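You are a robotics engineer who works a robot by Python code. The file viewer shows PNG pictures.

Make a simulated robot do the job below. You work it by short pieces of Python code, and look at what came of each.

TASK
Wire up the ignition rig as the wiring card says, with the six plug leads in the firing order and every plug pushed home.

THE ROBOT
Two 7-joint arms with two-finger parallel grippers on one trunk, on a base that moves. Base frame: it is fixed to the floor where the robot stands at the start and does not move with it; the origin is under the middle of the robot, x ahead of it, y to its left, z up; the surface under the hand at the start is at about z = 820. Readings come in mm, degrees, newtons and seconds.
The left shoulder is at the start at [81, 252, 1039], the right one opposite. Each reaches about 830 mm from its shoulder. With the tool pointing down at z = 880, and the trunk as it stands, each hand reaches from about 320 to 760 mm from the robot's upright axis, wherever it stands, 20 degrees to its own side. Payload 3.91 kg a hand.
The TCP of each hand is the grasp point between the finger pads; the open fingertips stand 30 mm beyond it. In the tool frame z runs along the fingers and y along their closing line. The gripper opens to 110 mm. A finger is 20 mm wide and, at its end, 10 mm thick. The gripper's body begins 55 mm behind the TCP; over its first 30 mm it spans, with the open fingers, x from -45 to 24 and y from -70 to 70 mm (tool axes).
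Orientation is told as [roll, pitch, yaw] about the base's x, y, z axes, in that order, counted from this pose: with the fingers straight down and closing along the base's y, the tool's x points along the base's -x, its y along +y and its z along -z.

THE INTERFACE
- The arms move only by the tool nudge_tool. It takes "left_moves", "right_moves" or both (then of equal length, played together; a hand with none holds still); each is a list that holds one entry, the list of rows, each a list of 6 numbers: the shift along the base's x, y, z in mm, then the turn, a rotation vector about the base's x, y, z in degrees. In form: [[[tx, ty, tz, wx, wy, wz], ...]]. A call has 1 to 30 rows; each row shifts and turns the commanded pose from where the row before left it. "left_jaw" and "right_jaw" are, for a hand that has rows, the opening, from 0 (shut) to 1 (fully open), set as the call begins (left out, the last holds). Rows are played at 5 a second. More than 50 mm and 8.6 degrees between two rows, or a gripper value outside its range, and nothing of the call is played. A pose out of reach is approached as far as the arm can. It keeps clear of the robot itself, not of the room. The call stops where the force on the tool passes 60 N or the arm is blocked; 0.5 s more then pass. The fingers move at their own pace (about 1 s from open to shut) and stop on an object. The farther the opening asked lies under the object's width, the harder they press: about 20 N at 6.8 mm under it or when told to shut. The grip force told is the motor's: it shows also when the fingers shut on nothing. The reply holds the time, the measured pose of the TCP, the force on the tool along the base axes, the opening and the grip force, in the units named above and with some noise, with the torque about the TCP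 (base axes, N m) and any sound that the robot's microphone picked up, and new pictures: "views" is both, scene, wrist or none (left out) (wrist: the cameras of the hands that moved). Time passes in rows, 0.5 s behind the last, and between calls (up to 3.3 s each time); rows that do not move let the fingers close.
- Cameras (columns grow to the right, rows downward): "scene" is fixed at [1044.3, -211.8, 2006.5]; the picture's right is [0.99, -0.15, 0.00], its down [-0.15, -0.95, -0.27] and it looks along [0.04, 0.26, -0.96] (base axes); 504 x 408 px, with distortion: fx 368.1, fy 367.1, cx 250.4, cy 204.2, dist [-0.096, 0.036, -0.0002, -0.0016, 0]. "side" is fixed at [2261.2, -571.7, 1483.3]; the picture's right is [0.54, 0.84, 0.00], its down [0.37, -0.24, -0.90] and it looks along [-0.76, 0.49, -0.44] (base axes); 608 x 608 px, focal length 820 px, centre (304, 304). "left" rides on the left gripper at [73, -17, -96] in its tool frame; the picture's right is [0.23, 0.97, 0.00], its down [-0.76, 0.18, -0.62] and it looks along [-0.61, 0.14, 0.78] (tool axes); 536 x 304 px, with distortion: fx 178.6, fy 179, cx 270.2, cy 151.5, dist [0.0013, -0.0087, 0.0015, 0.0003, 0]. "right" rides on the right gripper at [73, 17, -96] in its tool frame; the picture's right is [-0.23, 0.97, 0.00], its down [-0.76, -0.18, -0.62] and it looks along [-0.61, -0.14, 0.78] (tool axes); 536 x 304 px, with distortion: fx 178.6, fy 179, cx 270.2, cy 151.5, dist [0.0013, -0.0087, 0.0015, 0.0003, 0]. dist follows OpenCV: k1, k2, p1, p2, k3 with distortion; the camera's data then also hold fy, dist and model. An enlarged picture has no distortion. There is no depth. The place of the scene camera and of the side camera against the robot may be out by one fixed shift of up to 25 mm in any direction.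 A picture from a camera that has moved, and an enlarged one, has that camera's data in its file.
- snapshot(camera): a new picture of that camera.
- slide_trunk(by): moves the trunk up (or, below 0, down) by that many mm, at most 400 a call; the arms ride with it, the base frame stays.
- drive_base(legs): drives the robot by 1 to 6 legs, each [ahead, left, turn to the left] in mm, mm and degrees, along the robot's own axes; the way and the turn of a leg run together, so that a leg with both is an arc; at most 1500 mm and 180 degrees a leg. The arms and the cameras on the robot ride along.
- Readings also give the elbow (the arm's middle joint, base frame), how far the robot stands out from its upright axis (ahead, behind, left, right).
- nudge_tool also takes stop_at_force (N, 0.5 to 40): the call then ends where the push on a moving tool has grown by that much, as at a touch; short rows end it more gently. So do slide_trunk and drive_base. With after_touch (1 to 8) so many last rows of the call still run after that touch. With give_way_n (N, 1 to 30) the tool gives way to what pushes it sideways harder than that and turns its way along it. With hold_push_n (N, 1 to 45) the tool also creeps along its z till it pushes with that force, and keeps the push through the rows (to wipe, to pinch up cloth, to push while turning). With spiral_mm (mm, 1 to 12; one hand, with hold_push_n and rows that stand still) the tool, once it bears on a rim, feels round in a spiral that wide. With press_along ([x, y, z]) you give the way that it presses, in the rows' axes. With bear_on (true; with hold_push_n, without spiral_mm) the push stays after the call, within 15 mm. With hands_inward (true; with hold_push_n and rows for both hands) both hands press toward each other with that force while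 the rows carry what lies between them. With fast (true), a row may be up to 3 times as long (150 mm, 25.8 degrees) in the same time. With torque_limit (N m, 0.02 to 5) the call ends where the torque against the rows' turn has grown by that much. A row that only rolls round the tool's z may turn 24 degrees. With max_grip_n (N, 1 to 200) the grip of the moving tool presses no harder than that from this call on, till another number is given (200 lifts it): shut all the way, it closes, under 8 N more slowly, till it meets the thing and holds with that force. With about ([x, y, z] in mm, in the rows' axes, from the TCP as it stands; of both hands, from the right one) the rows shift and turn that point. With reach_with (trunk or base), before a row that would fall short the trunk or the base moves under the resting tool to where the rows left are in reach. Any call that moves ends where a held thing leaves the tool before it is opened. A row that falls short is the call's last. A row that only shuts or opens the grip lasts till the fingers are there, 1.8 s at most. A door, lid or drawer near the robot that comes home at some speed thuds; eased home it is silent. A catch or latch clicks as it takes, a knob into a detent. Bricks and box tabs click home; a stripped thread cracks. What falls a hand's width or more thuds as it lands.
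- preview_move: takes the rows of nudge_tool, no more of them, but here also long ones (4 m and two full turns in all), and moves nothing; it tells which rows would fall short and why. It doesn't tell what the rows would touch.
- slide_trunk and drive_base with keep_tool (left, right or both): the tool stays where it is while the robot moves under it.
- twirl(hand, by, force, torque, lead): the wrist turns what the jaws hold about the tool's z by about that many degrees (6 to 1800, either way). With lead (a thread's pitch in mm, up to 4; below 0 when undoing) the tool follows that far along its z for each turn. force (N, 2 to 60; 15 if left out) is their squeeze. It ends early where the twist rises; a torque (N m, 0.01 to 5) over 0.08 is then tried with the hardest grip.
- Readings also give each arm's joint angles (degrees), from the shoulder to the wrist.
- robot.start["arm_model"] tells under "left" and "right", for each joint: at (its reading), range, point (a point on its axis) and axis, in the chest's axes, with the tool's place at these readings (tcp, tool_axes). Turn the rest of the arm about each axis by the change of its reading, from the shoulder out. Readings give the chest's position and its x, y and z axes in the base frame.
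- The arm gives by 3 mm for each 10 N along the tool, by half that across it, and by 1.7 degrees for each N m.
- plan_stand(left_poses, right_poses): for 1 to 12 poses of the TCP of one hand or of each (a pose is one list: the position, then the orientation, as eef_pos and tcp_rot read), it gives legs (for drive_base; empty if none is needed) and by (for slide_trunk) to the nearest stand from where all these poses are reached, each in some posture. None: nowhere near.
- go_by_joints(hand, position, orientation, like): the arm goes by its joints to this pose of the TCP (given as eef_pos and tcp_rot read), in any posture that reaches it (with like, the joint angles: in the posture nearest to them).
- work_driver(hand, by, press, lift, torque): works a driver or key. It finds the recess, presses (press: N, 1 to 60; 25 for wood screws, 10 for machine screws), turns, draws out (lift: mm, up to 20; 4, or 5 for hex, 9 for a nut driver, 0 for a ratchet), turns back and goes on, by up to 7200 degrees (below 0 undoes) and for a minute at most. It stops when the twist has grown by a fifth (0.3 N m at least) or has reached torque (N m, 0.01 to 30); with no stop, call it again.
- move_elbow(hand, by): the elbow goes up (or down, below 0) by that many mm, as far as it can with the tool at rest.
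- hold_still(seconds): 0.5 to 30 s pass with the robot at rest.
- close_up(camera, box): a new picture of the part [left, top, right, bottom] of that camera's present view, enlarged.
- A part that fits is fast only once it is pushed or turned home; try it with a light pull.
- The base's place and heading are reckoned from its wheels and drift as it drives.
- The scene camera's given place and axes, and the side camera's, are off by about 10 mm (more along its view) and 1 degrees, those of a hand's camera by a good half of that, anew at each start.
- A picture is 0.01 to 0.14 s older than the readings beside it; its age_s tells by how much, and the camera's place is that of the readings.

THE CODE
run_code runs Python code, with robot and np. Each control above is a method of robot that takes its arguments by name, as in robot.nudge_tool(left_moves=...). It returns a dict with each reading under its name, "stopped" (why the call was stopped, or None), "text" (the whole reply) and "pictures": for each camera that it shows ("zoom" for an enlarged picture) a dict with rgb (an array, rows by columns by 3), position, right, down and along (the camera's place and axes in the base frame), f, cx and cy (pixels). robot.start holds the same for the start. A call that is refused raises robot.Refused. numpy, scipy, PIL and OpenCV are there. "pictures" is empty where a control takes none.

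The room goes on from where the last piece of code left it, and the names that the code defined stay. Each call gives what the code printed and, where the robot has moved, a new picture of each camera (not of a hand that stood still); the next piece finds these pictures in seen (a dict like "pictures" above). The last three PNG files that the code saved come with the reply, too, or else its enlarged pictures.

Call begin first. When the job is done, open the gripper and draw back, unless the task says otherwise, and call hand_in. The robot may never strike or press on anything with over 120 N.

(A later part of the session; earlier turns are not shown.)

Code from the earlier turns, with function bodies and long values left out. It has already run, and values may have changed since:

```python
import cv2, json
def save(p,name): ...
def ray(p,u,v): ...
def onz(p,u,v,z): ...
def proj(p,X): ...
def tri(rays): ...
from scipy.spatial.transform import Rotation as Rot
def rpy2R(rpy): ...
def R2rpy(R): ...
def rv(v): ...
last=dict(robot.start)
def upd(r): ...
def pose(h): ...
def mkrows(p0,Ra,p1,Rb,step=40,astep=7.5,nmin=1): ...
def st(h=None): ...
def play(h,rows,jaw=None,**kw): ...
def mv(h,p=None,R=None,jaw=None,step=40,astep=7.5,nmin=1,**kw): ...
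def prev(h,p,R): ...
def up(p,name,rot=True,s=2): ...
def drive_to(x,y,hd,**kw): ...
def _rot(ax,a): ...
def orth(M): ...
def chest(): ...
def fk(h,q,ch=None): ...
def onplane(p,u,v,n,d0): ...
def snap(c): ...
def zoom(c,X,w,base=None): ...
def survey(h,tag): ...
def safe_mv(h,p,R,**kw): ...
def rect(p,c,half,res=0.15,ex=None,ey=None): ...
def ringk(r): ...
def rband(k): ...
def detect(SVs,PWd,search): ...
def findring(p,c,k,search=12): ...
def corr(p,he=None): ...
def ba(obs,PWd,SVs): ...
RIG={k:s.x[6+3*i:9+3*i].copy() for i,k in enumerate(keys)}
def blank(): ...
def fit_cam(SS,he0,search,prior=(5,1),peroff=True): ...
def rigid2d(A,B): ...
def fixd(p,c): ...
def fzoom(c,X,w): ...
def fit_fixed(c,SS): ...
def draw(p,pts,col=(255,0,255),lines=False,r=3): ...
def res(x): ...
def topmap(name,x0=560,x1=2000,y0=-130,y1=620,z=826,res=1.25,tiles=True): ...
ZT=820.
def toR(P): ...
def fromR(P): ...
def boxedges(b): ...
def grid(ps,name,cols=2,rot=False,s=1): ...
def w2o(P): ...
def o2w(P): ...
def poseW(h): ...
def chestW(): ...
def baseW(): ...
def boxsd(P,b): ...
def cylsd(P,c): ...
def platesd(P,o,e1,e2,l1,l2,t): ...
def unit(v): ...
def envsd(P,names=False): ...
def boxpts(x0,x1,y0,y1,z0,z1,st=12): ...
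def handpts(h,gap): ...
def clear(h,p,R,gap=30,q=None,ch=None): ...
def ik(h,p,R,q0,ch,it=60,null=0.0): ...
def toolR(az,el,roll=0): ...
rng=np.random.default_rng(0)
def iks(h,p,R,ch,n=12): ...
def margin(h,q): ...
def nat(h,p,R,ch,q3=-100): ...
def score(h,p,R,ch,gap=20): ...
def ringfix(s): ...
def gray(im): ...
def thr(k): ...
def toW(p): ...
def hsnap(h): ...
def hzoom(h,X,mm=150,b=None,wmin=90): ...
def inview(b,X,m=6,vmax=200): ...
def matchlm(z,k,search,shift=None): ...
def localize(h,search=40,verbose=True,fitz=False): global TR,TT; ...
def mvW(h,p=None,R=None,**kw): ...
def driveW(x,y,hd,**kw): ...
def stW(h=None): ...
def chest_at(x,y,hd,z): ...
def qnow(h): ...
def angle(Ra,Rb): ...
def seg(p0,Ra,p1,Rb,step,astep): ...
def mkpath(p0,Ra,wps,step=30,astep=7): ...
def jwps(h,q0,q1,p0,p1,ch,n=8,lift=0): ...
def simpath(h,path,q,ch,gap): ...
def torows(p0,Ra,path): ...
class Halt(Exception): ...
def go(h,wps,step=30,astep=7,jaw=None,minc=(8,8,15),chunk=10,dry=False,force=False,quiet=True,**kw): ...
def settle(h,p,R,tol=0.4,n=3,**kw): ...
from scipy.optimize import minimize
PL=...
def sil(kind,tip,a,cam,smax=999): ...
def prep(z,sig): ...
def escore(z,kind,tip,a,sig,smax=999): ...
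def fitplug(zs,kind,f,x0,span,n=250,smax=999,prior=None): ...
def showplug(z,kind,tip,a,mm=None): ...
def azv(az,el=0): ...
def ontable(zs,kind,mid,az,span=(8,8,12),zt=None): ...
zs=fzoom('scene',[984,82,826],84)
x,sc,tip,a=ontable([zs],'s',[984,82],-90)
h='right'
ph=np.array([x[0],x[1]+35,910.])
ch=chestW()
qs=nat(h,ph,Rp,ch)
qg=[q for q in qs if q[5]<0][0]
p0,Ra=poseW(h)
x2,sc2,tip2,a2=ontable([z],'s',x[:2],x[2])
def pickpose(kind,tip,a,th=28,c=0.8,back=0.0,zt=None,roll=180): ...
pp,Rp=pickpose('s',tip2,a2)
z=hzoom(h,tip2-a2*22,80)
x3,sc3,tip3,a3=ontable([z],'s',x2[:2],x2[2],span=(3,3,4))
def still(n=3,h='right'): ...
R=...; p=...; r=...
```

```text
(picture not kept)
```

```python
ZT=819.5
PL['s'].update(rb=6.2,lp=12.2,lb=22.3)
upd(robot.nudge_tool(right_moves=[[[0,0,3.0,0,0,0]]+[[0.]*6]*2])); stW(h)
z=hzoom(h,tip2-a2*22,80); x3,sc3,tip3,a3=ontable([z],'s',x3[:2],x3[2],span=(4,4,4)); print(x3,sc3)
pp,Rp=pickpose('s',tip3,a3,c=0.7); print(pp)
settle(h,pp,Rp); stW(h)
z=hzoom(h,tip2-a2*22,80); x4,sc4,tip4,a4=ontable([z],'s',x3[:2],x3[2],span=(3,3,4)); print(x4,sc4,pickpose('s',tip4,a4,c=0.7)[0])
r=upd(robot.nudge_tool(right_moves=[[[0.]*6]*6],right_jaw=0.0)); stW(h)
z2=hzoom(h,tip2-a2*22,80)
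grid([showplug(z,'s',tip4,a4),z2],'a.png')
```

```text
right p [983.7 103.6 842.4] rpy [-0.2 61.8 89.2] F [0.6 0.  1.1] gap 30.4 gf 0.1 q [ 104   16 -124   68   11  -45  -65] {'fing': (-0.1, 'table'), 'body': (8.5, 'table'), 'arm': (44.0, 'table', 0)}
base [1124.3  816.4  -90.3] chest z 1185.8 t 156.0
[982.74  76.8  -90.8 ] 0.741643907425269
[983.06  99.4  843.11]
right p [982.1  98.6 843.5] rpy [-0.3 62.3 88.8] F [ 0.7 -0.5  0. ] gap 30.4 gf 0.1 q [ 104   16 -124   67   11  -45  -65] {'fing': (1.1, 'table'), 'body': (9.6, 'table'), 'arm': (44.1, 'table', 0)}
base [1124.3  816.4  -90.3] chest z 1185.9 t 157.7
[982.21  76.74 -90.77] 0.7434934698892625 [982.51  99.34 843.11]
right p [982.1  98.6 843.5] rpy [-0.3 62.3 88.8] F [0.  0.  0.3] gap 11.6 gf 20.0 q [ 104   16 -124   67   11  -45  -65] {'fing': (1.2, 'table'), 'body': (9.6, 'table'), 'arm': (44.1, 'table', 0)}
base [1124.3  816.4  -90.3] chest z 1185.9 t 159.5
at 160 s; pictures: scene, right, side, a.png
```

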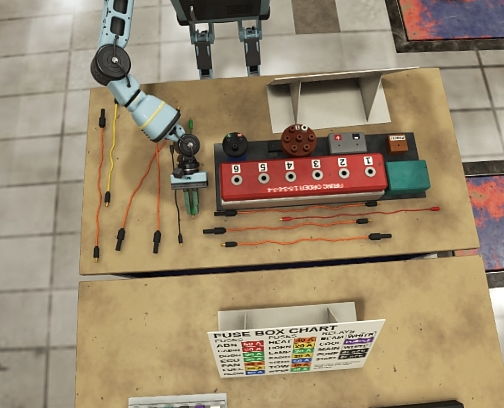

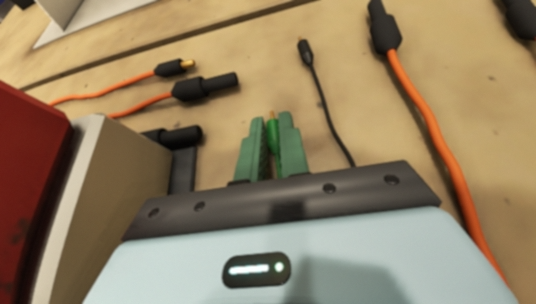

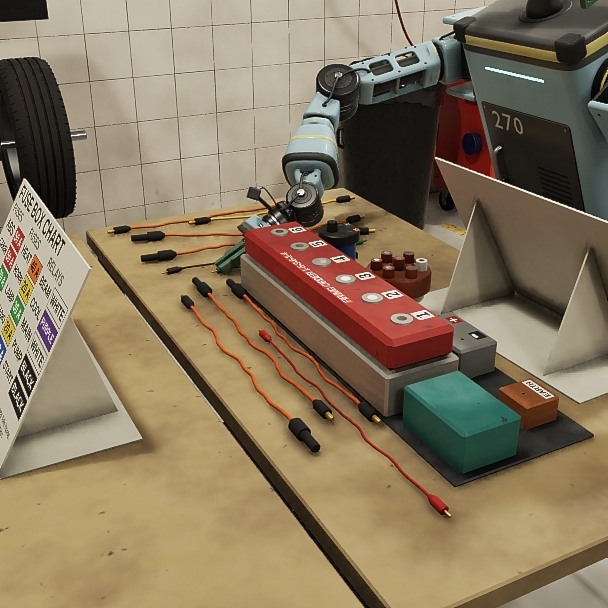

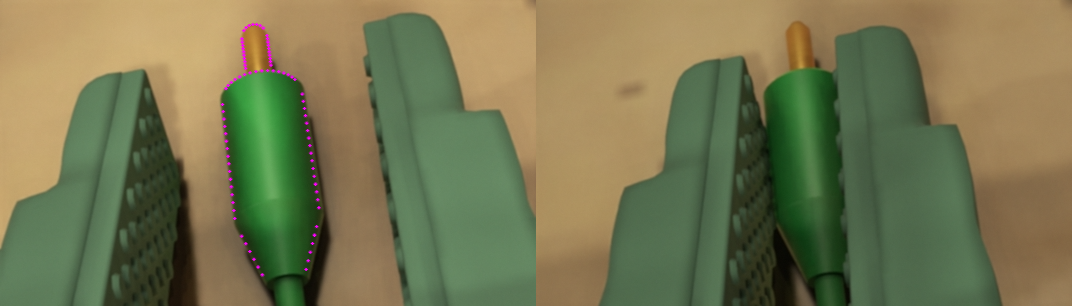

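```python
PL['s'].update(rb=6.45,lp=12.3,lb=22.6)
p,R=poseW(h); IH=(R.T@(tip4-p),R.T@a4); print(IH)
go(h,[(p+[0,0,25],None),(p+[-5,30,150],None)],step=15,minc=(0,5,15)); stW(h)
def inhand(h,kind,IH,span=(3,3,5),show=None):
    p,R=poseW(h); t0,a0=IH; g=PL[kind]; m0=t0-a0*(g['lp']+g['lb']*0.6); an0=np.degrees(np.arctan2(a0[0],a0[2]))
    z=hzoom(h,p+R@(t0-a0*(g['lp']+8)),{'s':70,'h':85,'b':110}[kind])
    def ft(x):
        a=unit([np.sin(np.radians(x[2])),np.radians(x[4]),np.cos(np.radians(x[2]))]); return np.array([x[0],x[3],x[1]])+a*(g['lp']+g['lb']*0.6),a
    def f(x):
        t,a=ft(x); return p+R@t,R@a
    x,sc=fitplug([z],kind,f,[m0[0],m0[2],an0,m0[1],np.degrees(a0[1])],[span[0],span[1],span[2],1,1.5],smax=g['lp']+g['lb']*0.55,prior=[2,2,3,1,2],n=150)
    return ft(x),sc,showplug(z,kind,*f(x))
IH2,sc,im=inhand(h,'s',IH); print(IH2,sc)
zs=fzoom('side',p+[0,60,110],200)
grid([im,zs],'a.png')
```

```text
(array([ 5.27, -0.43, 48.34]), array([ 0.46, -0.  ,  0.89]))
right p [974.8 128.7 993.4] rpy [-0.2 62.2 88.8] F [ 0.  -1.3 -1. ] gap 11.6 gf 20.0 q [ 121   25 -122   91   25  -54  -74] {'fing': (96.4, 'red'), 'body': (68.4, 'red'), 'arm': (122.5, 'red', 0)}
base [1124.3  816.4  -90.3] chest z 1191.7 t 162.7
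(array([ 4.9 , -0.81, 48.41]), array([ 0.47, -0.01,  0.88])) 0.7027044887120701
at 163 s; pictures: scene, right, side, a.png
```

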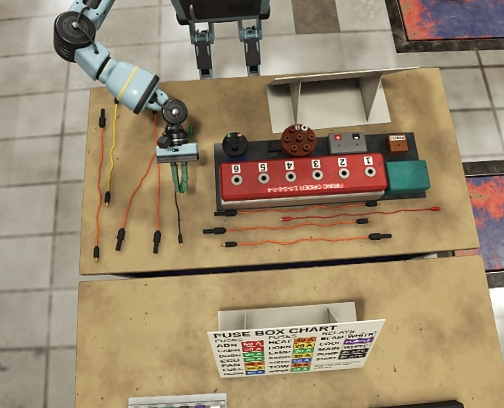

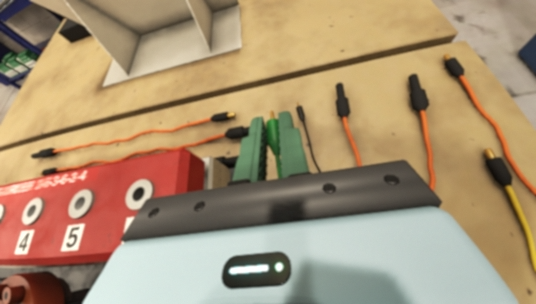

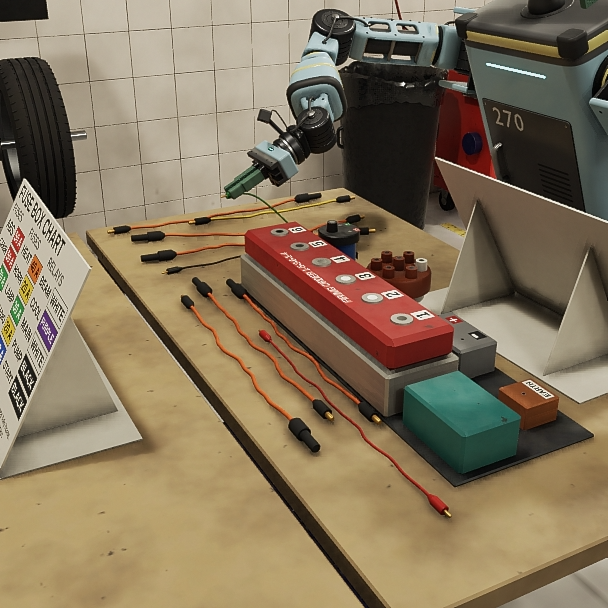

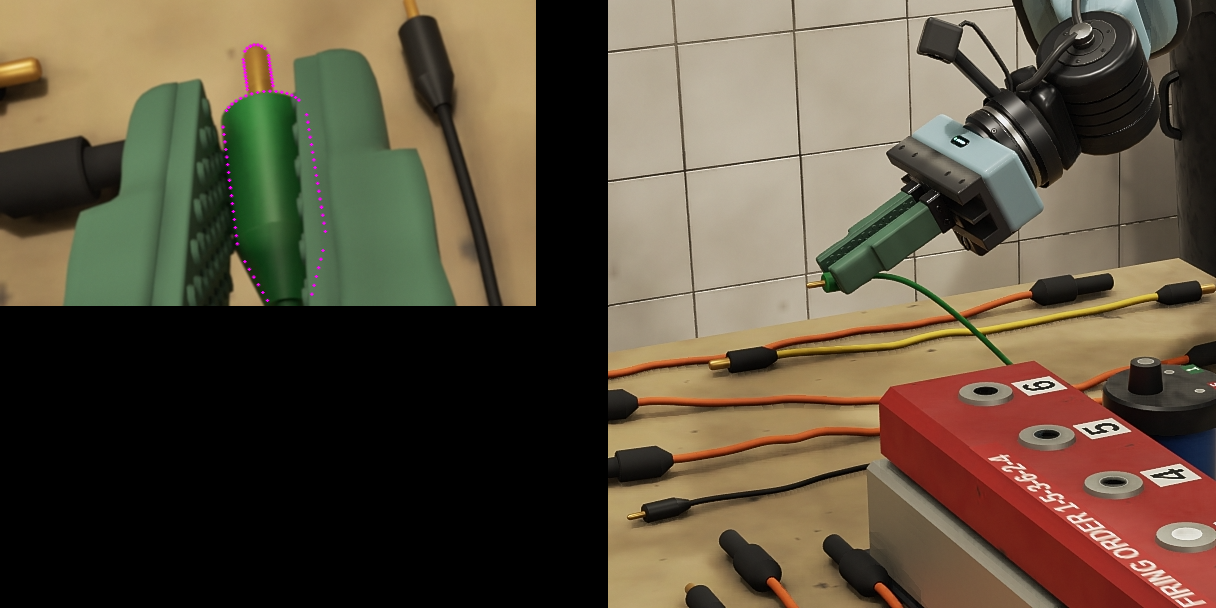

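```python
IHS={'right':IH2}
def inspose(h,k,az,dz=0,IH=None):
    """tool pose with the plug upright and its tip dz above socket k"""
    t,a=IHS[h] if IH is None else IH
    th=np.degrees(np.arctan2(a[0],a[2])); R=toolR(az,90-th,0)
    v=R@a; ax=np.cross(v,[0,0,-1.]); R=Rot.from_rotvec(ax).as_matrix()@R
    X=RIG[k] if isinstance(k,str) else np.array(k,float)
    return X+[0,0,dz]-R@t,R
def study(h,k,kind,azs,stands,IH=None,full=False):
    for s in stands:
        ch=chest_at(*s); out=[]
        for az in azs:
            p,R=inspose(h,k,az,-PL[kind]['lp'],IH); sc=score(h,p,R,ch,PL[kind]['rb']*2+6); c=clear(h,p,R,PL[kind]['rb']*2+6)
            out.append('%d:%s'%(az,sc[0])+('/f%.0f%s/b%.0f%s'%(c['fing'][0],c['fing'][1][:4],c['body'][0],c['body'][1][:4]) if s is stands[0] else '')+(str(sc[1:]) if full else ''))
        print(h,k,s,' '.join(out))
study('right','dist','s',[-60,-45,-30,-15,0],[(1124,816,-90,1245)])
study('left','c1','s',[-80,-100,-120,-140,-160,-180],[(1124,816,-90,1245),(1124,816,-90,1195),(1000,816,-90,1245)],IH2)
r=upd(robot.slide_trunk(by=55)); stW()
blank()
```

```text
right dist (1124, 816, -90, 1245) -60:16/f2dist/b6cap -45:43/f2dist/b12cap -30:53/f2dist/b18cap -15:50/f2dist/b21coil 0:33/f1dist/b13ct
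left c1 (1124, 816, -90, 1245) -80:48/f1coil/b21coil -100:31/f1coil/b20coil -120:14/f1coil/b17ct -140:5/f1coil/b13ct -160:2/f1coil/b8ct -180:5/f-2ct/b2ct
left c1 (1124, 816, -90, 1195) -80:32 -100:18 -120:2 -140:-4 -160:-4 -180:-3
left c1 (1000, 816, -90, 1245) -80:56 -100:37 -120:20 -140:9 -160:32 -180:5
left p [1621.4  397.4 1431.6] rpy [  0.2 -64.9 -85.6] F [0.8 0.8 0.4] gap 110.0 gf 0.1 q [101  82 -35 110  76 -85  27] {'fing': (320.5, 'card'), 'body': (316.8, 'card'), 'arm': (328.0, 'sup1601', 4)}
right p [ 976.3  127.9 1045.1] rpy [ 0.  61.9 89. ] F [0.2 0.1 0.1] gap 11.6 gf 20.2 q [  96   27 -100   82   22  -54  -94] {'fing': (118.8, 'red'), 'body': (111.2, 'red'), 'arm': (159.4, 'red', 0)}
base [1124.3  816.4  -90.3] chest z 1247.8 t 164.4
at 165 s; pictures: scene, right, left, side, z.png
```

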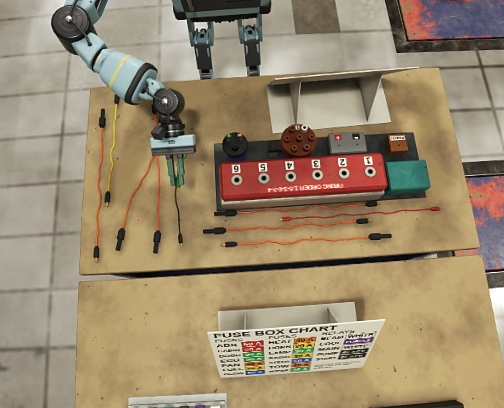

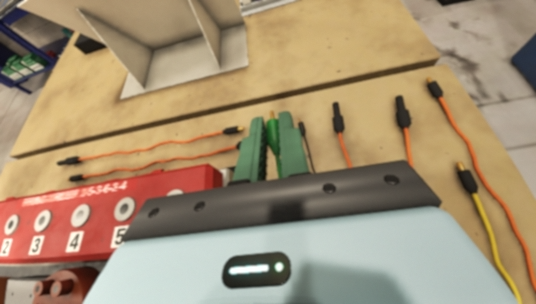

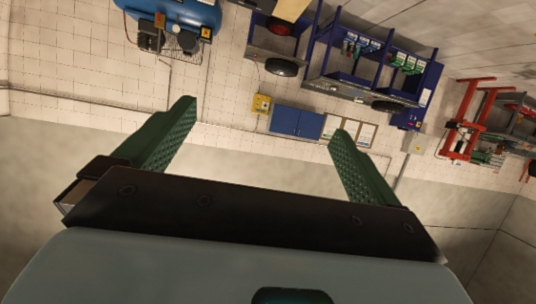

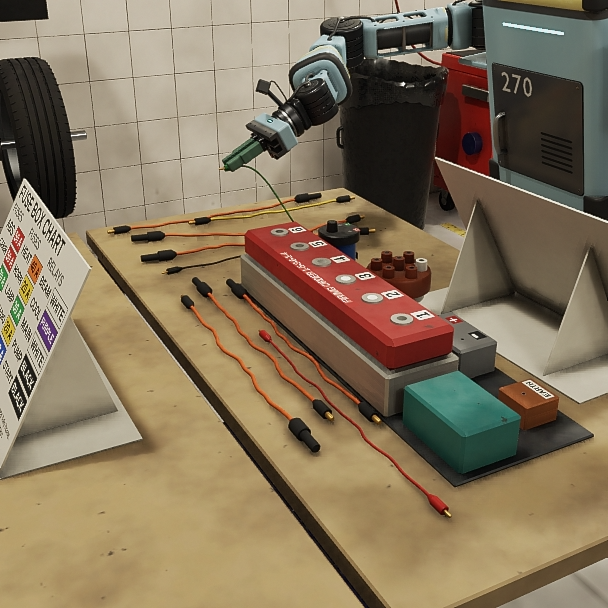

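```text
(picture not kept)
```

```python
go('right',[([985,230,1100],None),([1000,290,1200],toolR(-60,20,180)),([1040,300,1300],toolR(-30,12,180))],step=15,astep=4,quiet=False)
upd(robot.hold_still(seconds=3)); stW('right')
z1=fzoom('side',[1000,320,1130],330); z2=fzoom('scene',[1000,320,1000],120)
grid([z1,z2],'a.png')
```

```text
plan right 24 ik True [ 153   38 -141  110   72   16 -133] lim 6 q6 4 {'fing': (122.6, 'red', 0), 'body': (117.8, 'red', 0), 'arm': (168.2, 'red', 0, 0)} every row is in reach
right p [1041.2  301.4 1304. ] rpy [ -1.2  78.1 148.7] F [-0.3 -0.2 -1.1] gap 11.6 gf 20.0 q [ 150   39 -139  110   70   15 -130] {'fing': (287.2, 'card'), 'body': (296.9, 'card'), 'arm': (371.5, 'card', 0)}
base [1124.3  816.4  -90.3] chest z 1250.8 t 177.3
at 177 s; pictures: scene, right, side, a.png
```

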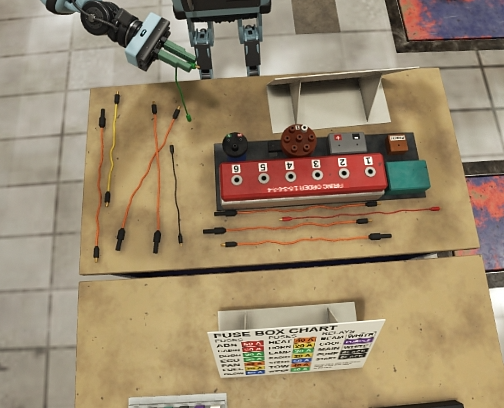

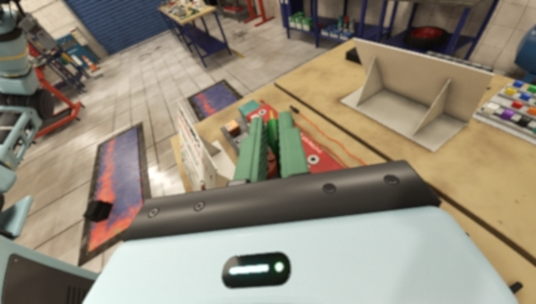

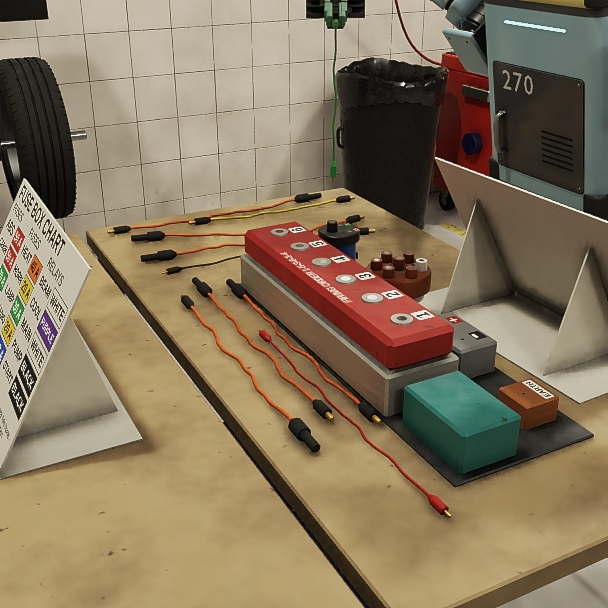

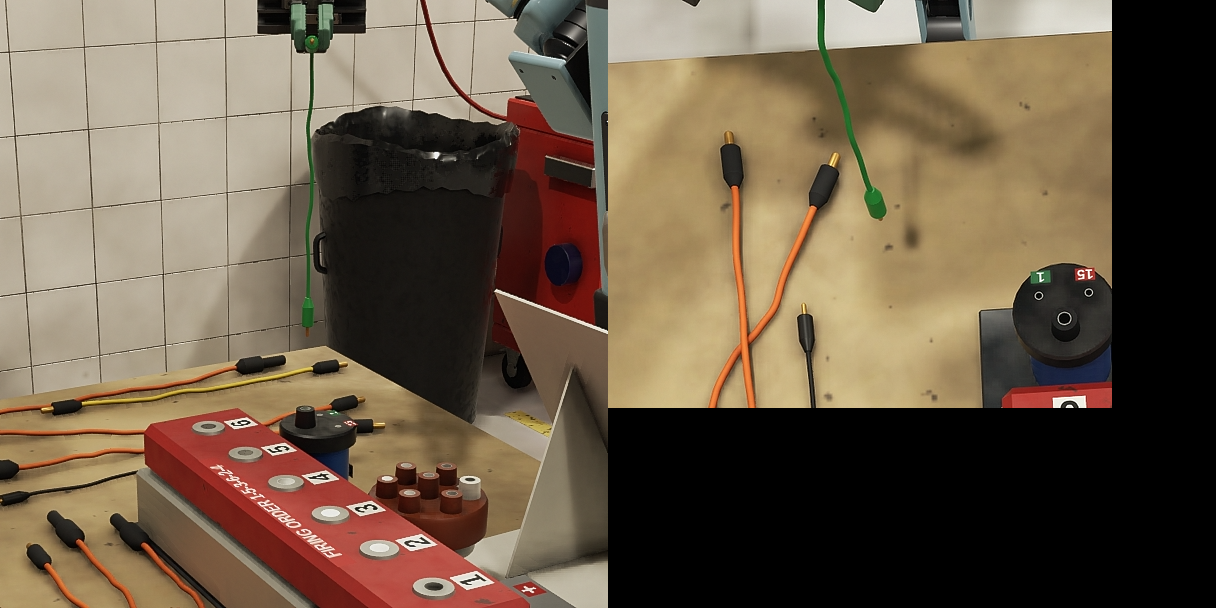

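```python
def fit3d(zs,kind,mid,span=(8,8,8),a0=(0,0,-1),tilt=6,n=400,smax=999):
    g=PL[kind]; a0=unit(a0); e1=unit(np.cross(a0,[0.3,1,0.2])); e2=np.cross(a0,e1)
    def f(x):
        a=unit(a0+np.radians(x[3])*e1+np.radians(x[4])*e2); return x[:3]+a*(g['lp']+g['lb']/2),a
    x,sc=fitplug(zs,kind,f,np.r_[mid,0,0],np.r_[span,tilt,tilt],n=n,prior=[30,30,30,10,10],smax=smax); t,a=f(x); return x[:3],t,a,sc
def hangpose(kind,tip,a,az,th=30,d=8,fc=5):
    g=PL[kind]; s,c=np.sin(np.radians(th)),np.cos(np.radians(th)); at=np.array([s,0,c]); u=np.array([c,0,-s])
    t=u*(np.array([-10,0,30])@u+d)+at*(np.array([10,0,30])@at+fc+g['lp'])
    R=toolR(az,90-th,0); R=Rot.from_rotvec(np.cross(R@at,a)).as_matrix()@R
    return tip-R@t,R,(t,at)
def armsph(h,q=None,ch=None,p=None,R=None):
    q=qnow(h) if q is None else q; ch=chestW() if ch is None else ch
    p,R,pts,_=fk(h,q,ch); w,e,s=pts[5],pts[3],pts[1]; sg=-1 if h=='left' else 1
    L=[([0,0,15],22),([0,0,-22],28),([0,-35,-78],38),([0,35,-78],38),([-10,0,-80],42),([0,0,-125],38),([82,17*sg,-110],28),([0,0,-190],50)]
    C=[p+R@np.array(v,float) for v,_ in L]; r=[x for _,x in L]
    for t,rr in ((0.3,60),(0.45,60),(0.7,45),(1,52)): C.append(w+(e-w)*t); r.append(rr)
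    return np.array(C),np.array(r)
def armgap(qa,qb):
    A,ra=armsph('left',qa); B,rb=armsph('right',qb); d=np.linalg.norm(A[:,None]-B[None],axis=2)-ra[:,None]-rb[None]
    return round(float(d.min())),np.unravel_index(d.argmin(),d.shape)
X,e=tri([ray(z1,307,313),ray(z2,876-608,205)]); print(X,e)
zs=[fzoom('side',X,102),fzoom('scene',X,84)]
m,tipD,aD,sc=fit3d(zs,'s',X,(4,4,4)); print(m,aD,sc)
pg,Rg,IHl=hangpose('s',tipD,np.array([0,0,-1.]),-140); print(pg,IHl)
ch=chestW(); qs=nat('left',pg,Rg,ch); print([(np.round(q),armgap(q,qnow('right')),clear('left',pg,Rg,40,q,ch)) for q in qs])
pre=pg-azv(-140)*50
go('left',[([1450,330,1330],toolR(-110,45)),([1200,370,1200],Rg),(pre+[0,0,60],Rg),(pre,Rg)],dry=True,jaw=0.45)
blank()
```

```text
[1010.28  319.11 1004.89] [0.6097613013122722, 0.6097613013123174]
[1008.9   321.55 1001.17] [-0.01 -0.01 -1.  ] 0.7415763331860896
[1020.68  331.37 1025.85] (array([10.58,  0.  , 49.64]), array([0.5 , 0.  , 0.87]))
[(array([ 102.,    7., -101.,   89.,   72.,  -55.,   40.]), (78, (np.int64(7), np.int64(2))), {'fing': (99.4, 'coil'), 'body': (105.7, 'coil'), 'arm': (82.4, 'card', 3)}), (array([ 65.,  -1., -56.,  89.,  40., -88.,  16.]), (78, (np.int64(7), np.int64(2))), {'fing': (99.4, 'coil'), 'body': (105.7, 'coil'), 'arm': (41.0, 'card', 4)})]
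plan left 27 ik True [ 80  14 -76 102  55 -77  34] lim 24 q6 77 {'fing': (70.9, 'coil', 26), 'body': (86.5, 'coil', 26), 'arm': (49.4, 'card', 3, 26)} every row is in reach
at 177 s; pictures: scene, side, z.png
```

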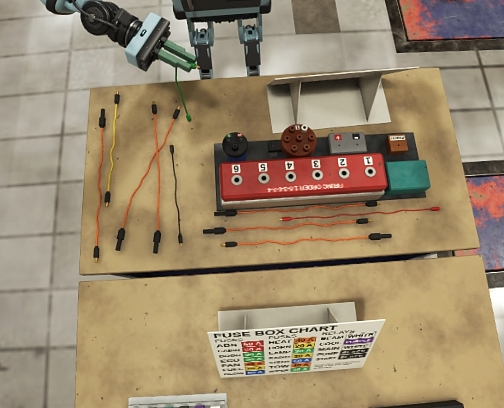

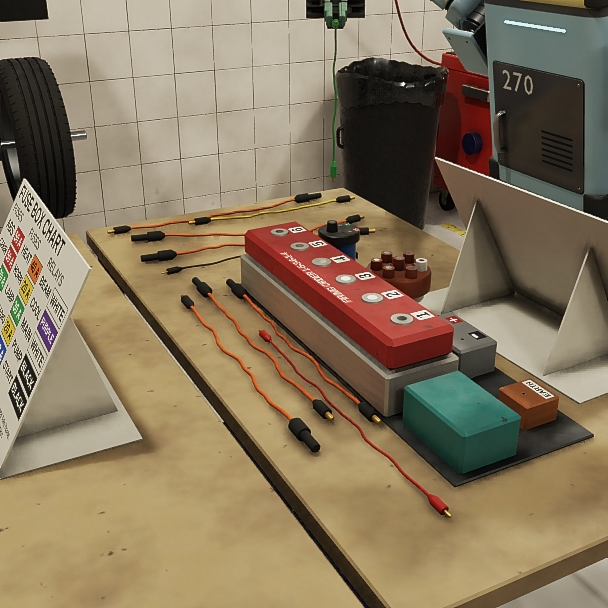

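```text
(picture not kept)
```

```python
go('left',[([1450,330,1330],toolR(-110,45)),([1280,330,1200],toolR(-120,75))],jaw=0.45)
localize('left',search=6)
go('left',[([1150,370,1150],Rg),(pre+[0,0,50],Rg),(pre,Rg)]); stW()
zs=[hzoom('left',m,90),fzoom('side',m,102),fzoom('scene',m,84)]
m,tipD,aD,sc=fit3d(zs[:2],'s',m,(5,5,5)); print(m,aD,sc)
grid([showplug(z,'s',tipD,aD) for z in zs],'a.png',cols=3,s=0.8)
```

```text
loc left n 12 / 12 shift [-2.05 -1.43] rot -0.01 res 0.67
left p [1059.3  364.2 1027.9] rpy [   0.   -29.9 -140.5] F [ 0.1 -0.6  0.1] gap 49.6 gf 0.0 q [ 84  14 -80 101  58 -74  35] {'fing': (90.1, 'coil'), 'body': (101.9, 'coil'), 'arm': (54.1, 'card', 3)}
right p [1043.1  302.7 1304.3] rpy [ -1.1  78.1 148.9] F [ 0.5 -0.1 -0.3] gap 11.6 gf 20.1 q [ 151   39 -139  110   70   15 -130] {'fing': (285.7, 'card'), 'body': (295.5, 'card'), 'arm': (370.2, 'card', 0)}
base [1126.2  817.8  -90.3] chest z 1250.1 t 184.5
[1009.07  321.83 1001.49] [-0.   -0.01 -1.  ] 0.7848026425902884
at 185 s; pictures: scene, left, side, a.png
```

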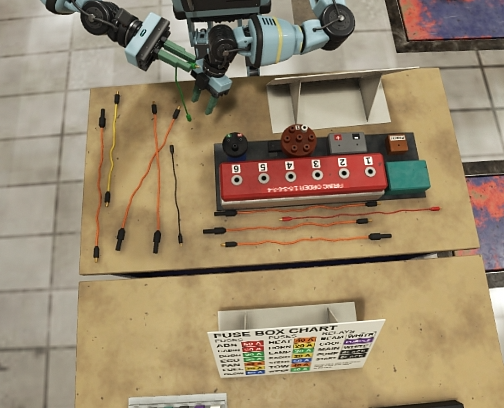

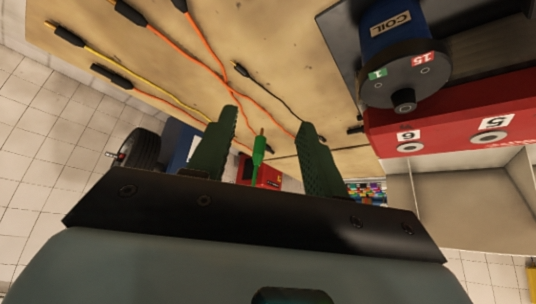

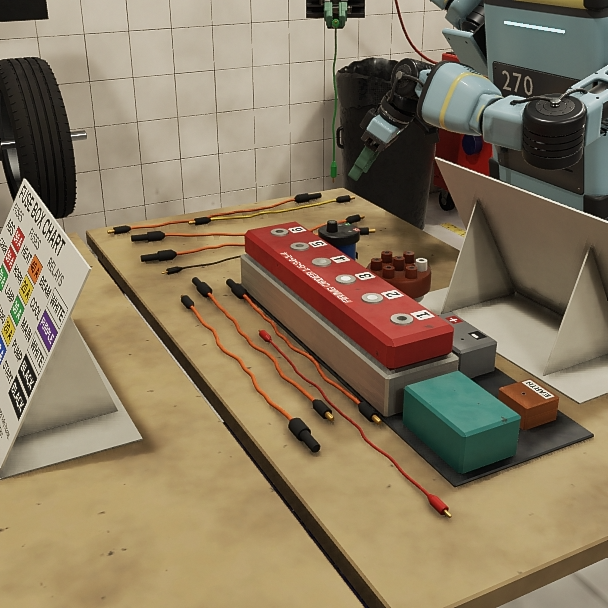

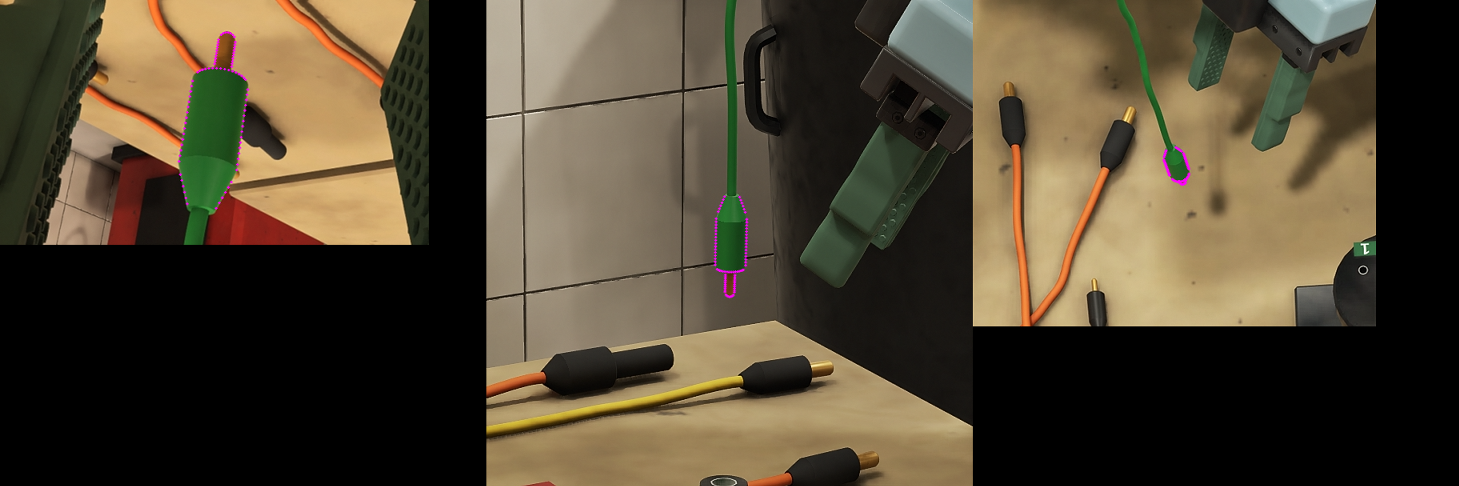

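```python
def jaws(h,v,n=6,**kw):
    r=upd(robot.nudge_tool(**{h+'_moves':[[[0.]*6]*n],h+'_jaw':float(v)},**kw))
    if r['stopped']: print('STOPPED',r['stopped'])
    return r
pg,Rg,IHl=hangpose('s',tipD,np.array([0,0,-1.]),-140)
go('left',[(pg,Rg)],step=12,jaw=0.3); settle('left',pg,Rg)
z=hzoom('left',m,80); p,R=poseW('left'); m2,t2,a2_,sc=fit3d([z],'s',m,(3,3,3),n=150); print(m2,a2_,sc,R.T@(t2-p),IHl[0])
if np.linalg.norm(R.T@(t2-p)-IHl[0])<2.5:
    jaws('left',0); stW('left')
    IHS['left'],sc,im=inhand('left','s',IHl); print(IHS['left'],sc)
    grid([im,fzoom('side',m+[0,0,20],110)],'a.png')
else: grid([showplug(z,'s',t2,a2_)],'a.png')
```

```text
[1006.38  321.8   999.81] [ 0.1   0.1  -0.99] 0.9266266233972172 [12.84 -3.2  49.8 ] [10.58  0.   49.64]
at 188 s; pictures: scene, left, side, a.png
```

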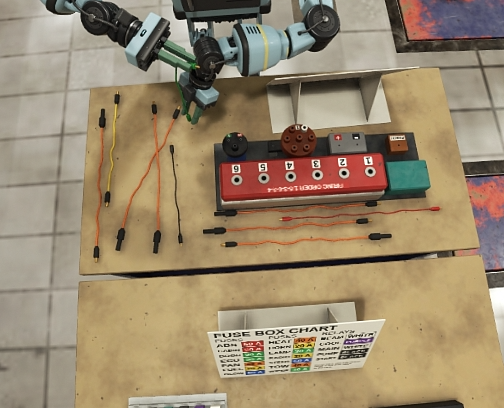

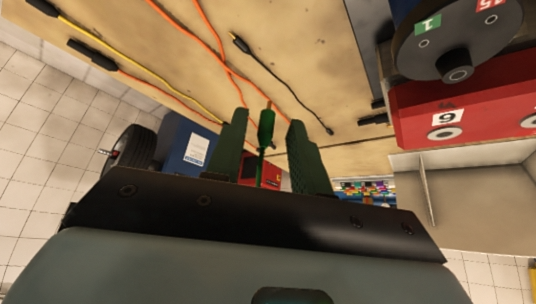

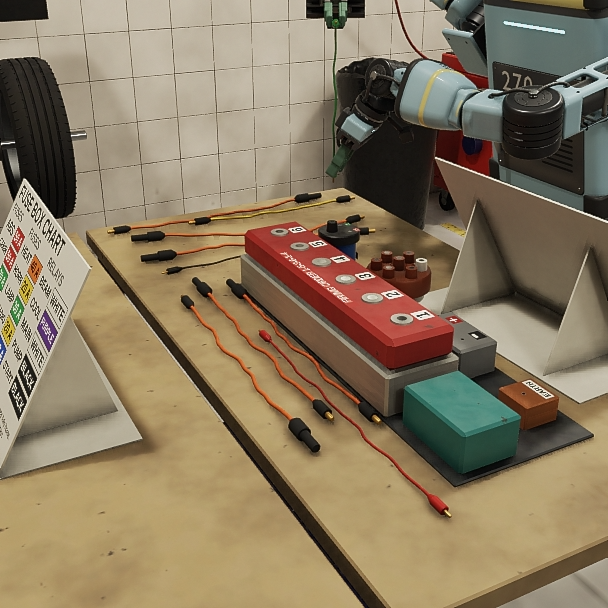

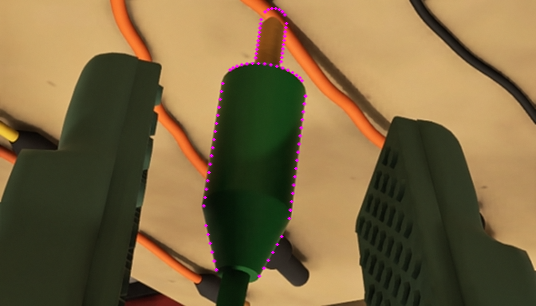

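```python
upd(robot.hold_still(seconds=2)); stW('left')
zs=[hzoom('left',m,80),fzoom('side',m+[0,0,25],110)]; p,R=poseW('left')
m2,t2,a2_,sc=fit3d(zs,'s',m,(4,4,3),n=250,tilt=3); print(m2,a2_,sc,R.T@(t2-p),IHl[0])
grid([showplug(z,'s',t2,a2_) for z in zs],'a.png')
```

```text
left p [1021.1  330.5 1026. ] rpy [   0.1  -29.9 -140. ] F [ 0.7 -0.7 -0.1] gap 32.6 gf 0.2 q [ 86   7 -80  88  59 -71  31] {'fing': (101.5, 'coil'), 'body': (107.6, 'coil'), 'arm': (50.2, 'card', 4)}
base [1126.2  817.8  -90.3] chest z 1249.7 t 189.6
[1006.95  322.51 1000.62] [ 0.01  0.01 -1.  ] 0.673835686680689 [10.82 -3.04 50.27] [10.58  0.   49.64]
at 190 s; pictures: scene, side, a.png
```

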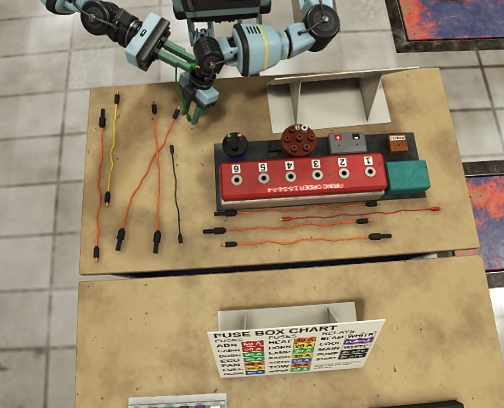

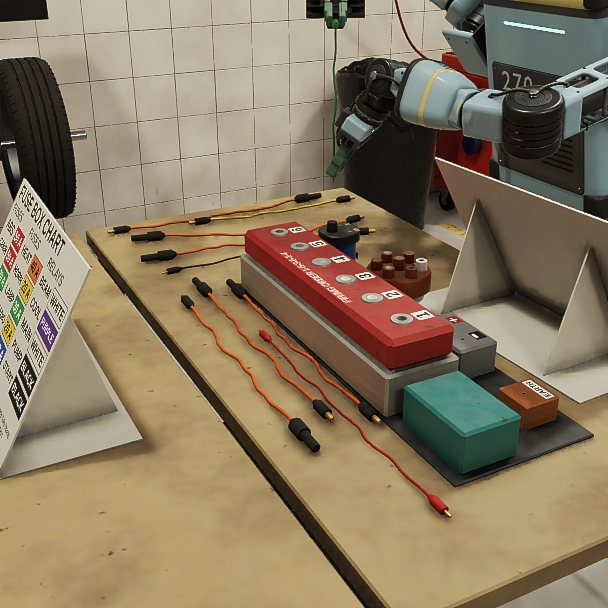

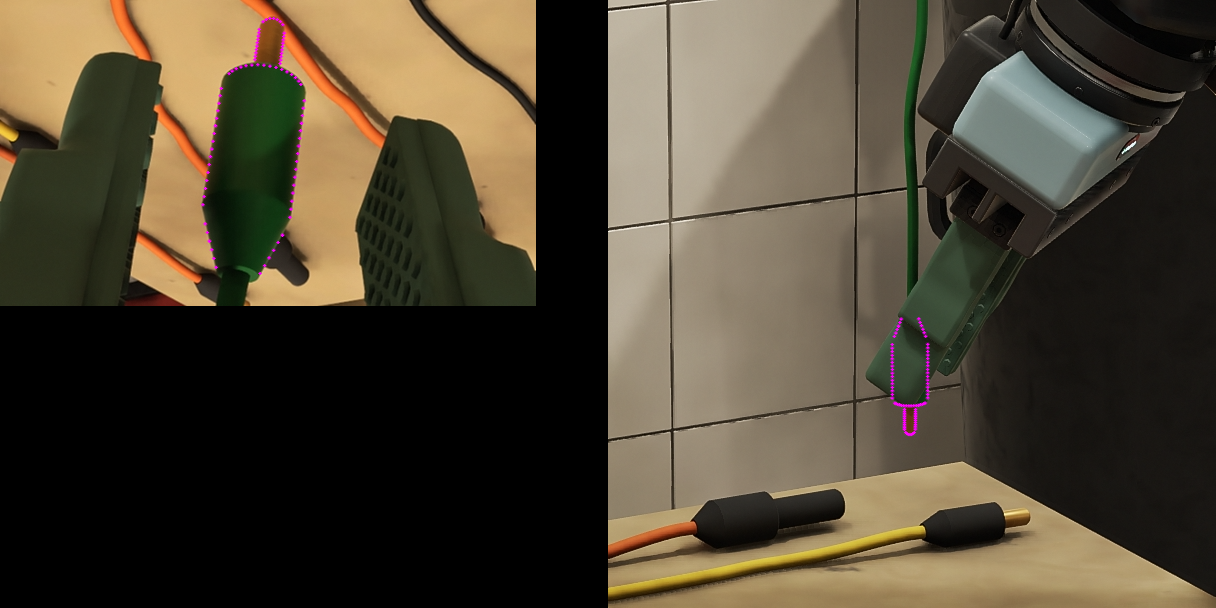

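```python
settle('left',p+R@[0,-2.8,0.3],R)
jaws('left',0); stW('left')
IHS['left'],sc,im=inhand('left','s',IHl); print(IHS['left'],sc)
grid([im,fzoom('side',m+[0,0,25],110)],'a.png')
```

```text
left p [1019.4  332.9 1025.1] rpy [   0.1  -29.9 -140. ] F [-0.7 -0.3  0.2] gap 11.9 gf 20.0 q [ 85   7 -80  88  59 -72  31] {'fing': (110.6, 'coil'), 'body': (115.4, 'coil'), 'arm': (50.3, 'card', 4)}
base [1126.2  817.8  -90.3] chest z 1249.7 t 193.1
(array([ 9.42, -1.11, 50.36]), array([ 0.53, -0.05,  0.85])) 0.7673475610671475
at 193 s; pictures: scene, left, side, a.png
```

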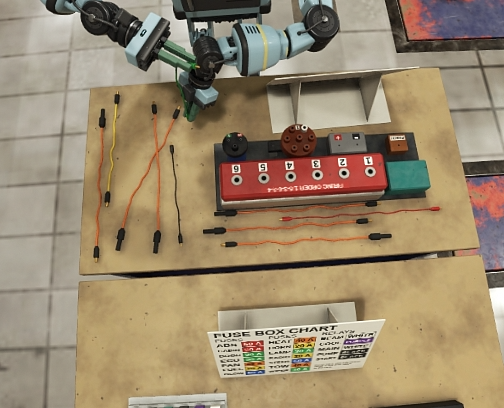

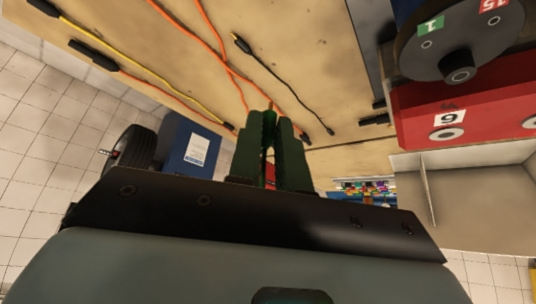

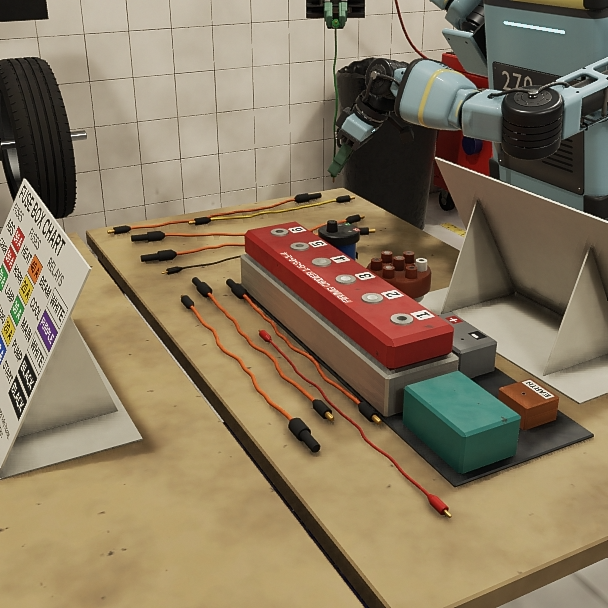

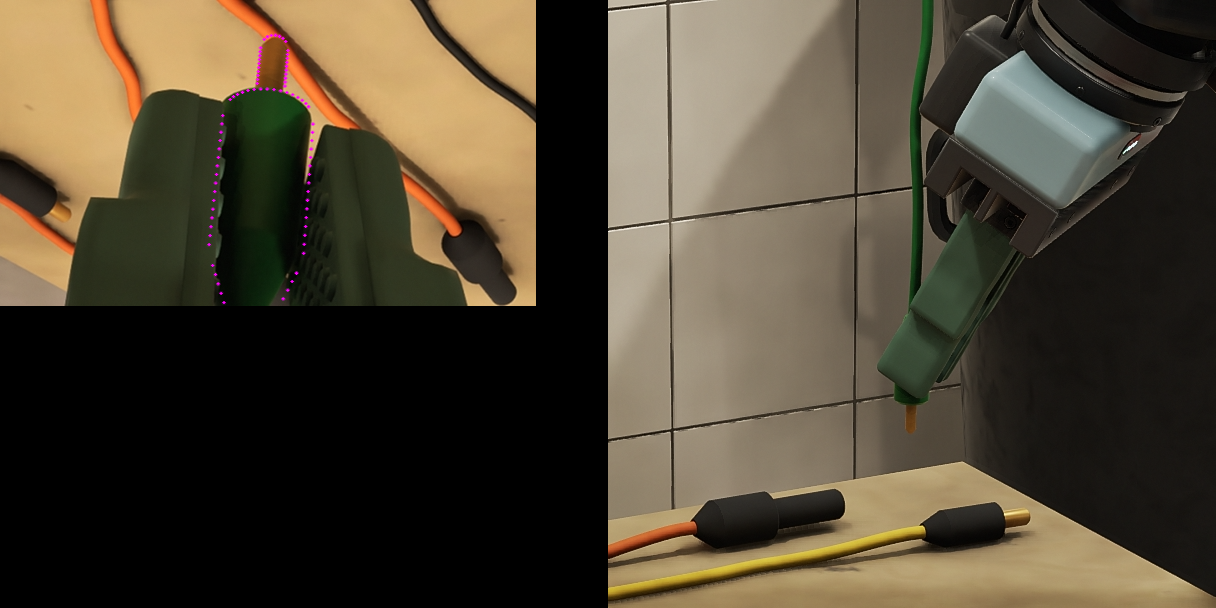

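```python
KIND={'left':'s','right':'s'}
IHS['left']=(np.array([10.2,-0.6,50.0]),unit([0.5,0,0.866]))
def rear(h,p,R,ext=25):
    t,a=IHS[h]; g=PL[KIND[h]]; return p+R@(t-a*(g['lp']+g['lb']+g['lc']+ext))
def go2(wl,wr,step=15,astep=5,span=None,minc=(8,8,15),chunk=10,dry=False,mingap=15,quiet=True,**kw):
    st0={h:poseW(h) for h in('left','right')}; cur=dict(st0); paths={'left':[],'right':[]}
    for a,b in zip(wl,wr):
        tg={}
        for h,w in (('left',a),('right',b)):
            w=w or (None,None); tg[h]=(cur[h][0] if w[0] is None else np.array(w[0],float),cur[h][1] if w[1] is None else w[1])
        n=max(len(seg(*cur[h],*tg[h],step,astep)) for h in tg)
        for h in tg:
            (p0,Ra),(p1,Rb)=cur[h],tg[h]; w=Rot.from_matrix(Rb@Ra.T).as_rotvec()
            paths[h]+=[(p0+(p1-p0)*t,Rot.from_rotvec(w*t).as_matrix()@Ra) for t in np.arange(1,n+1)/n]
        cur=tg
    N=len(paths['left']); ch=chestW()
    def sim(k):
        q={h:qnow(h) for h in paths}; worst={}; okall=True; gap=(999,); sp=0; lim=999
        for i in range(k,N):
            for h in paths:
                p,R=paths[h][i]; q[h],ok=ik(h,p,R,q[h],ch,it=25); okall&=ok; lim=min(lim,margin(h,q[h]))
                for kk,v in clear(h,p,R,last[h+'_finger_gap'],q[h],ch).items():
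                    if kk not in worst or v[0]<worst[kk][0]: worst[kk]=v+(h,i)
            g=armgap(q['left'],q['right']); gap=min(gap,(g[0],int(g[1][0]),int(g[1][1]),i))
            if span: sp=max(sp,np.linalg.norm(rear('left',*paths['left'][i])-rear('right',*paths['right'][i])))
        return okall,q,worst,gap,sp,lim
    ok,q,worst,gap,sp,lim=sim(0)
    idx=np.unique(np.round(np.linspace(0,N-1,min(N,30))).astype(int))
    txt=robot.preview_move(**{h+'_moves':[torows(*st0[h],[paths[h][i] for i in idx])] for h in paths})['text']
    bad=[k for k,m in zip(('fing','body','arm'),minc) if worst[k][0]<m] or gap[0]<mingap or (span and sp>span) or 'every row' not in txt
    if dry or bad or not quiet: print('plan2',N,'ik',ok,{h:np.round(v).astype(int).tolist() for h,v in q.items()},'lim',round(lim),worst,'gap',gap,'span',round(sp),txt[:260])
    if dry: return
    if bad: raise Halt('refused')
    rows={h:torows(*st0[h],paths[h]) for h in paths}
    for i in range(0,N,chunk):
        r=upd(robot.nudge_tool(**{h+'_moves':[rows[h][i:i+chunk]] for h in rows},**kw)); k=min(i+chunk,N)
        if r['stopped']: print('STOPPED',r['stopped']); raise Halt('stopped')
        for h in paths:
            p,R=poseW(h); e=np.linalg.norm(p-paths[h][k-1][0]); ea=angle(R,paths[h][k-1][1])
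            if e>12 or ea>5: print('off path',h,e,ea); stW(); raise Halt('off path')
            if np.linalg.norm(last[h+'_force'])>6: print('force',h,last[h+'_force']); raise Halt('force')
        if k<N:
            ok,q,worst,gap,sp,lim=sim(k)
            if worst['arm'][0]<10 or gap[0]<min(mingap,5): print(worst,gap); raise Halt('arm near')
pr,Rr=inspose('right','dist',-30,40)
ch=chestW(); p1=np.array([1030,300,1180.]); qg=[q for q in nat('right',p1,Rr,ch) if q[5]<-20][0]; print(np.round(qg),np.round(qnow('right')))
Rl=toolR(-175,60)
wr=[None]+jwps('right',qnow('right'),qg,poseW('right')[0],p1,ch,n=10)
wl=[([1180,270,1150],Rl)]+[None]*10
go2(wl,wr,span=235,dry=True)
blank()
```

```text
[112.  36. -88.  96. 100. -69.  -0.] [ 151.   39. -139.  110.   70.   15. -130.]
plan2 55 ik True {'left': [94, 23, -66, 78, 95, -83, -31], 'right': [124, 35, -104, 96, 110, -59, -3]} lim 8 {'fing': (105.5, 'coil', 'left', 1), 'body': (51.2, 'card', 'left', 8), 'arm': (52.1, 'card', 4, 'left', 0)} gap (64, 7, 0, 3) span 224 every row is in reach
at 193 s; pictures: scene, side, z.png
```

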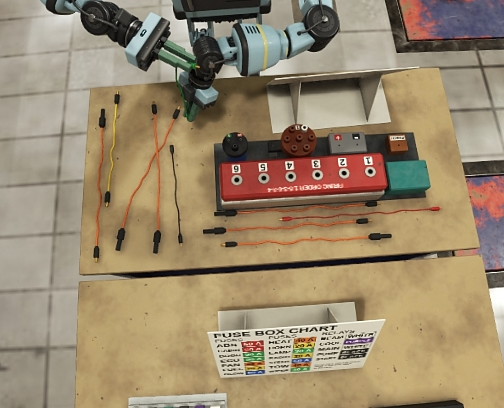

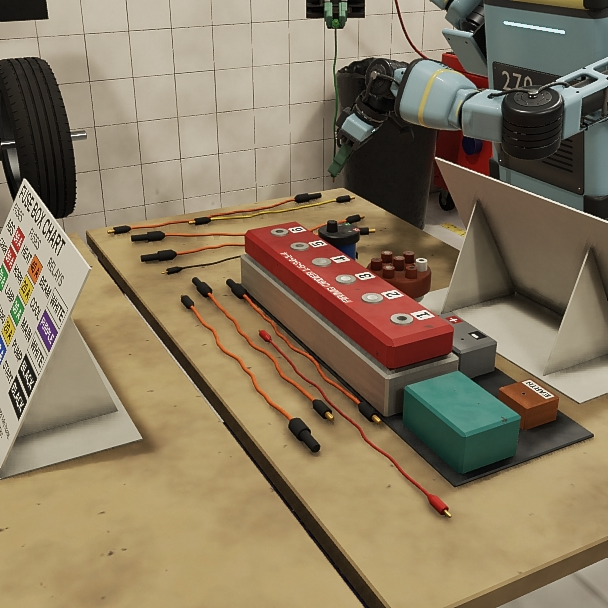

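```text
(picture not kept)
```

```python
go2(wl,wr,span=235); stW()
grid([fzoom('side',[1100,290,1200],300)],'a.png')
```

```text
left p [1181.1  269.2 1149.4] rpy [  -0.4  -30.1 -174.9] F [ 0.6 -0.4 -0.6] gap 11.9 gf 20.4 q [ 94  23 -66  78  95 -84 -32] {'fing': (127.9, 'card'), 'body': (100.2, 'card'), 'arm': (112.4, 'card', 7)}
right p [1030.5  299.2 1180.3] rpy [  0.4 -28.5 -30.5] F [ 0.5 -0.5  0.6] gap 11.8 gf 20.1 q [ 125   35 -106   96  111  -58   -3] {'fing': (225.8, 'ct'), 'body': (240.1, 'card'), 'arm': (316.1, 'card', 0)}
base [1126.3  817.8  -90.3] chest z 1249.2 t 207.1
at 207 s; pictures: scene, right, left, side, a.png
```

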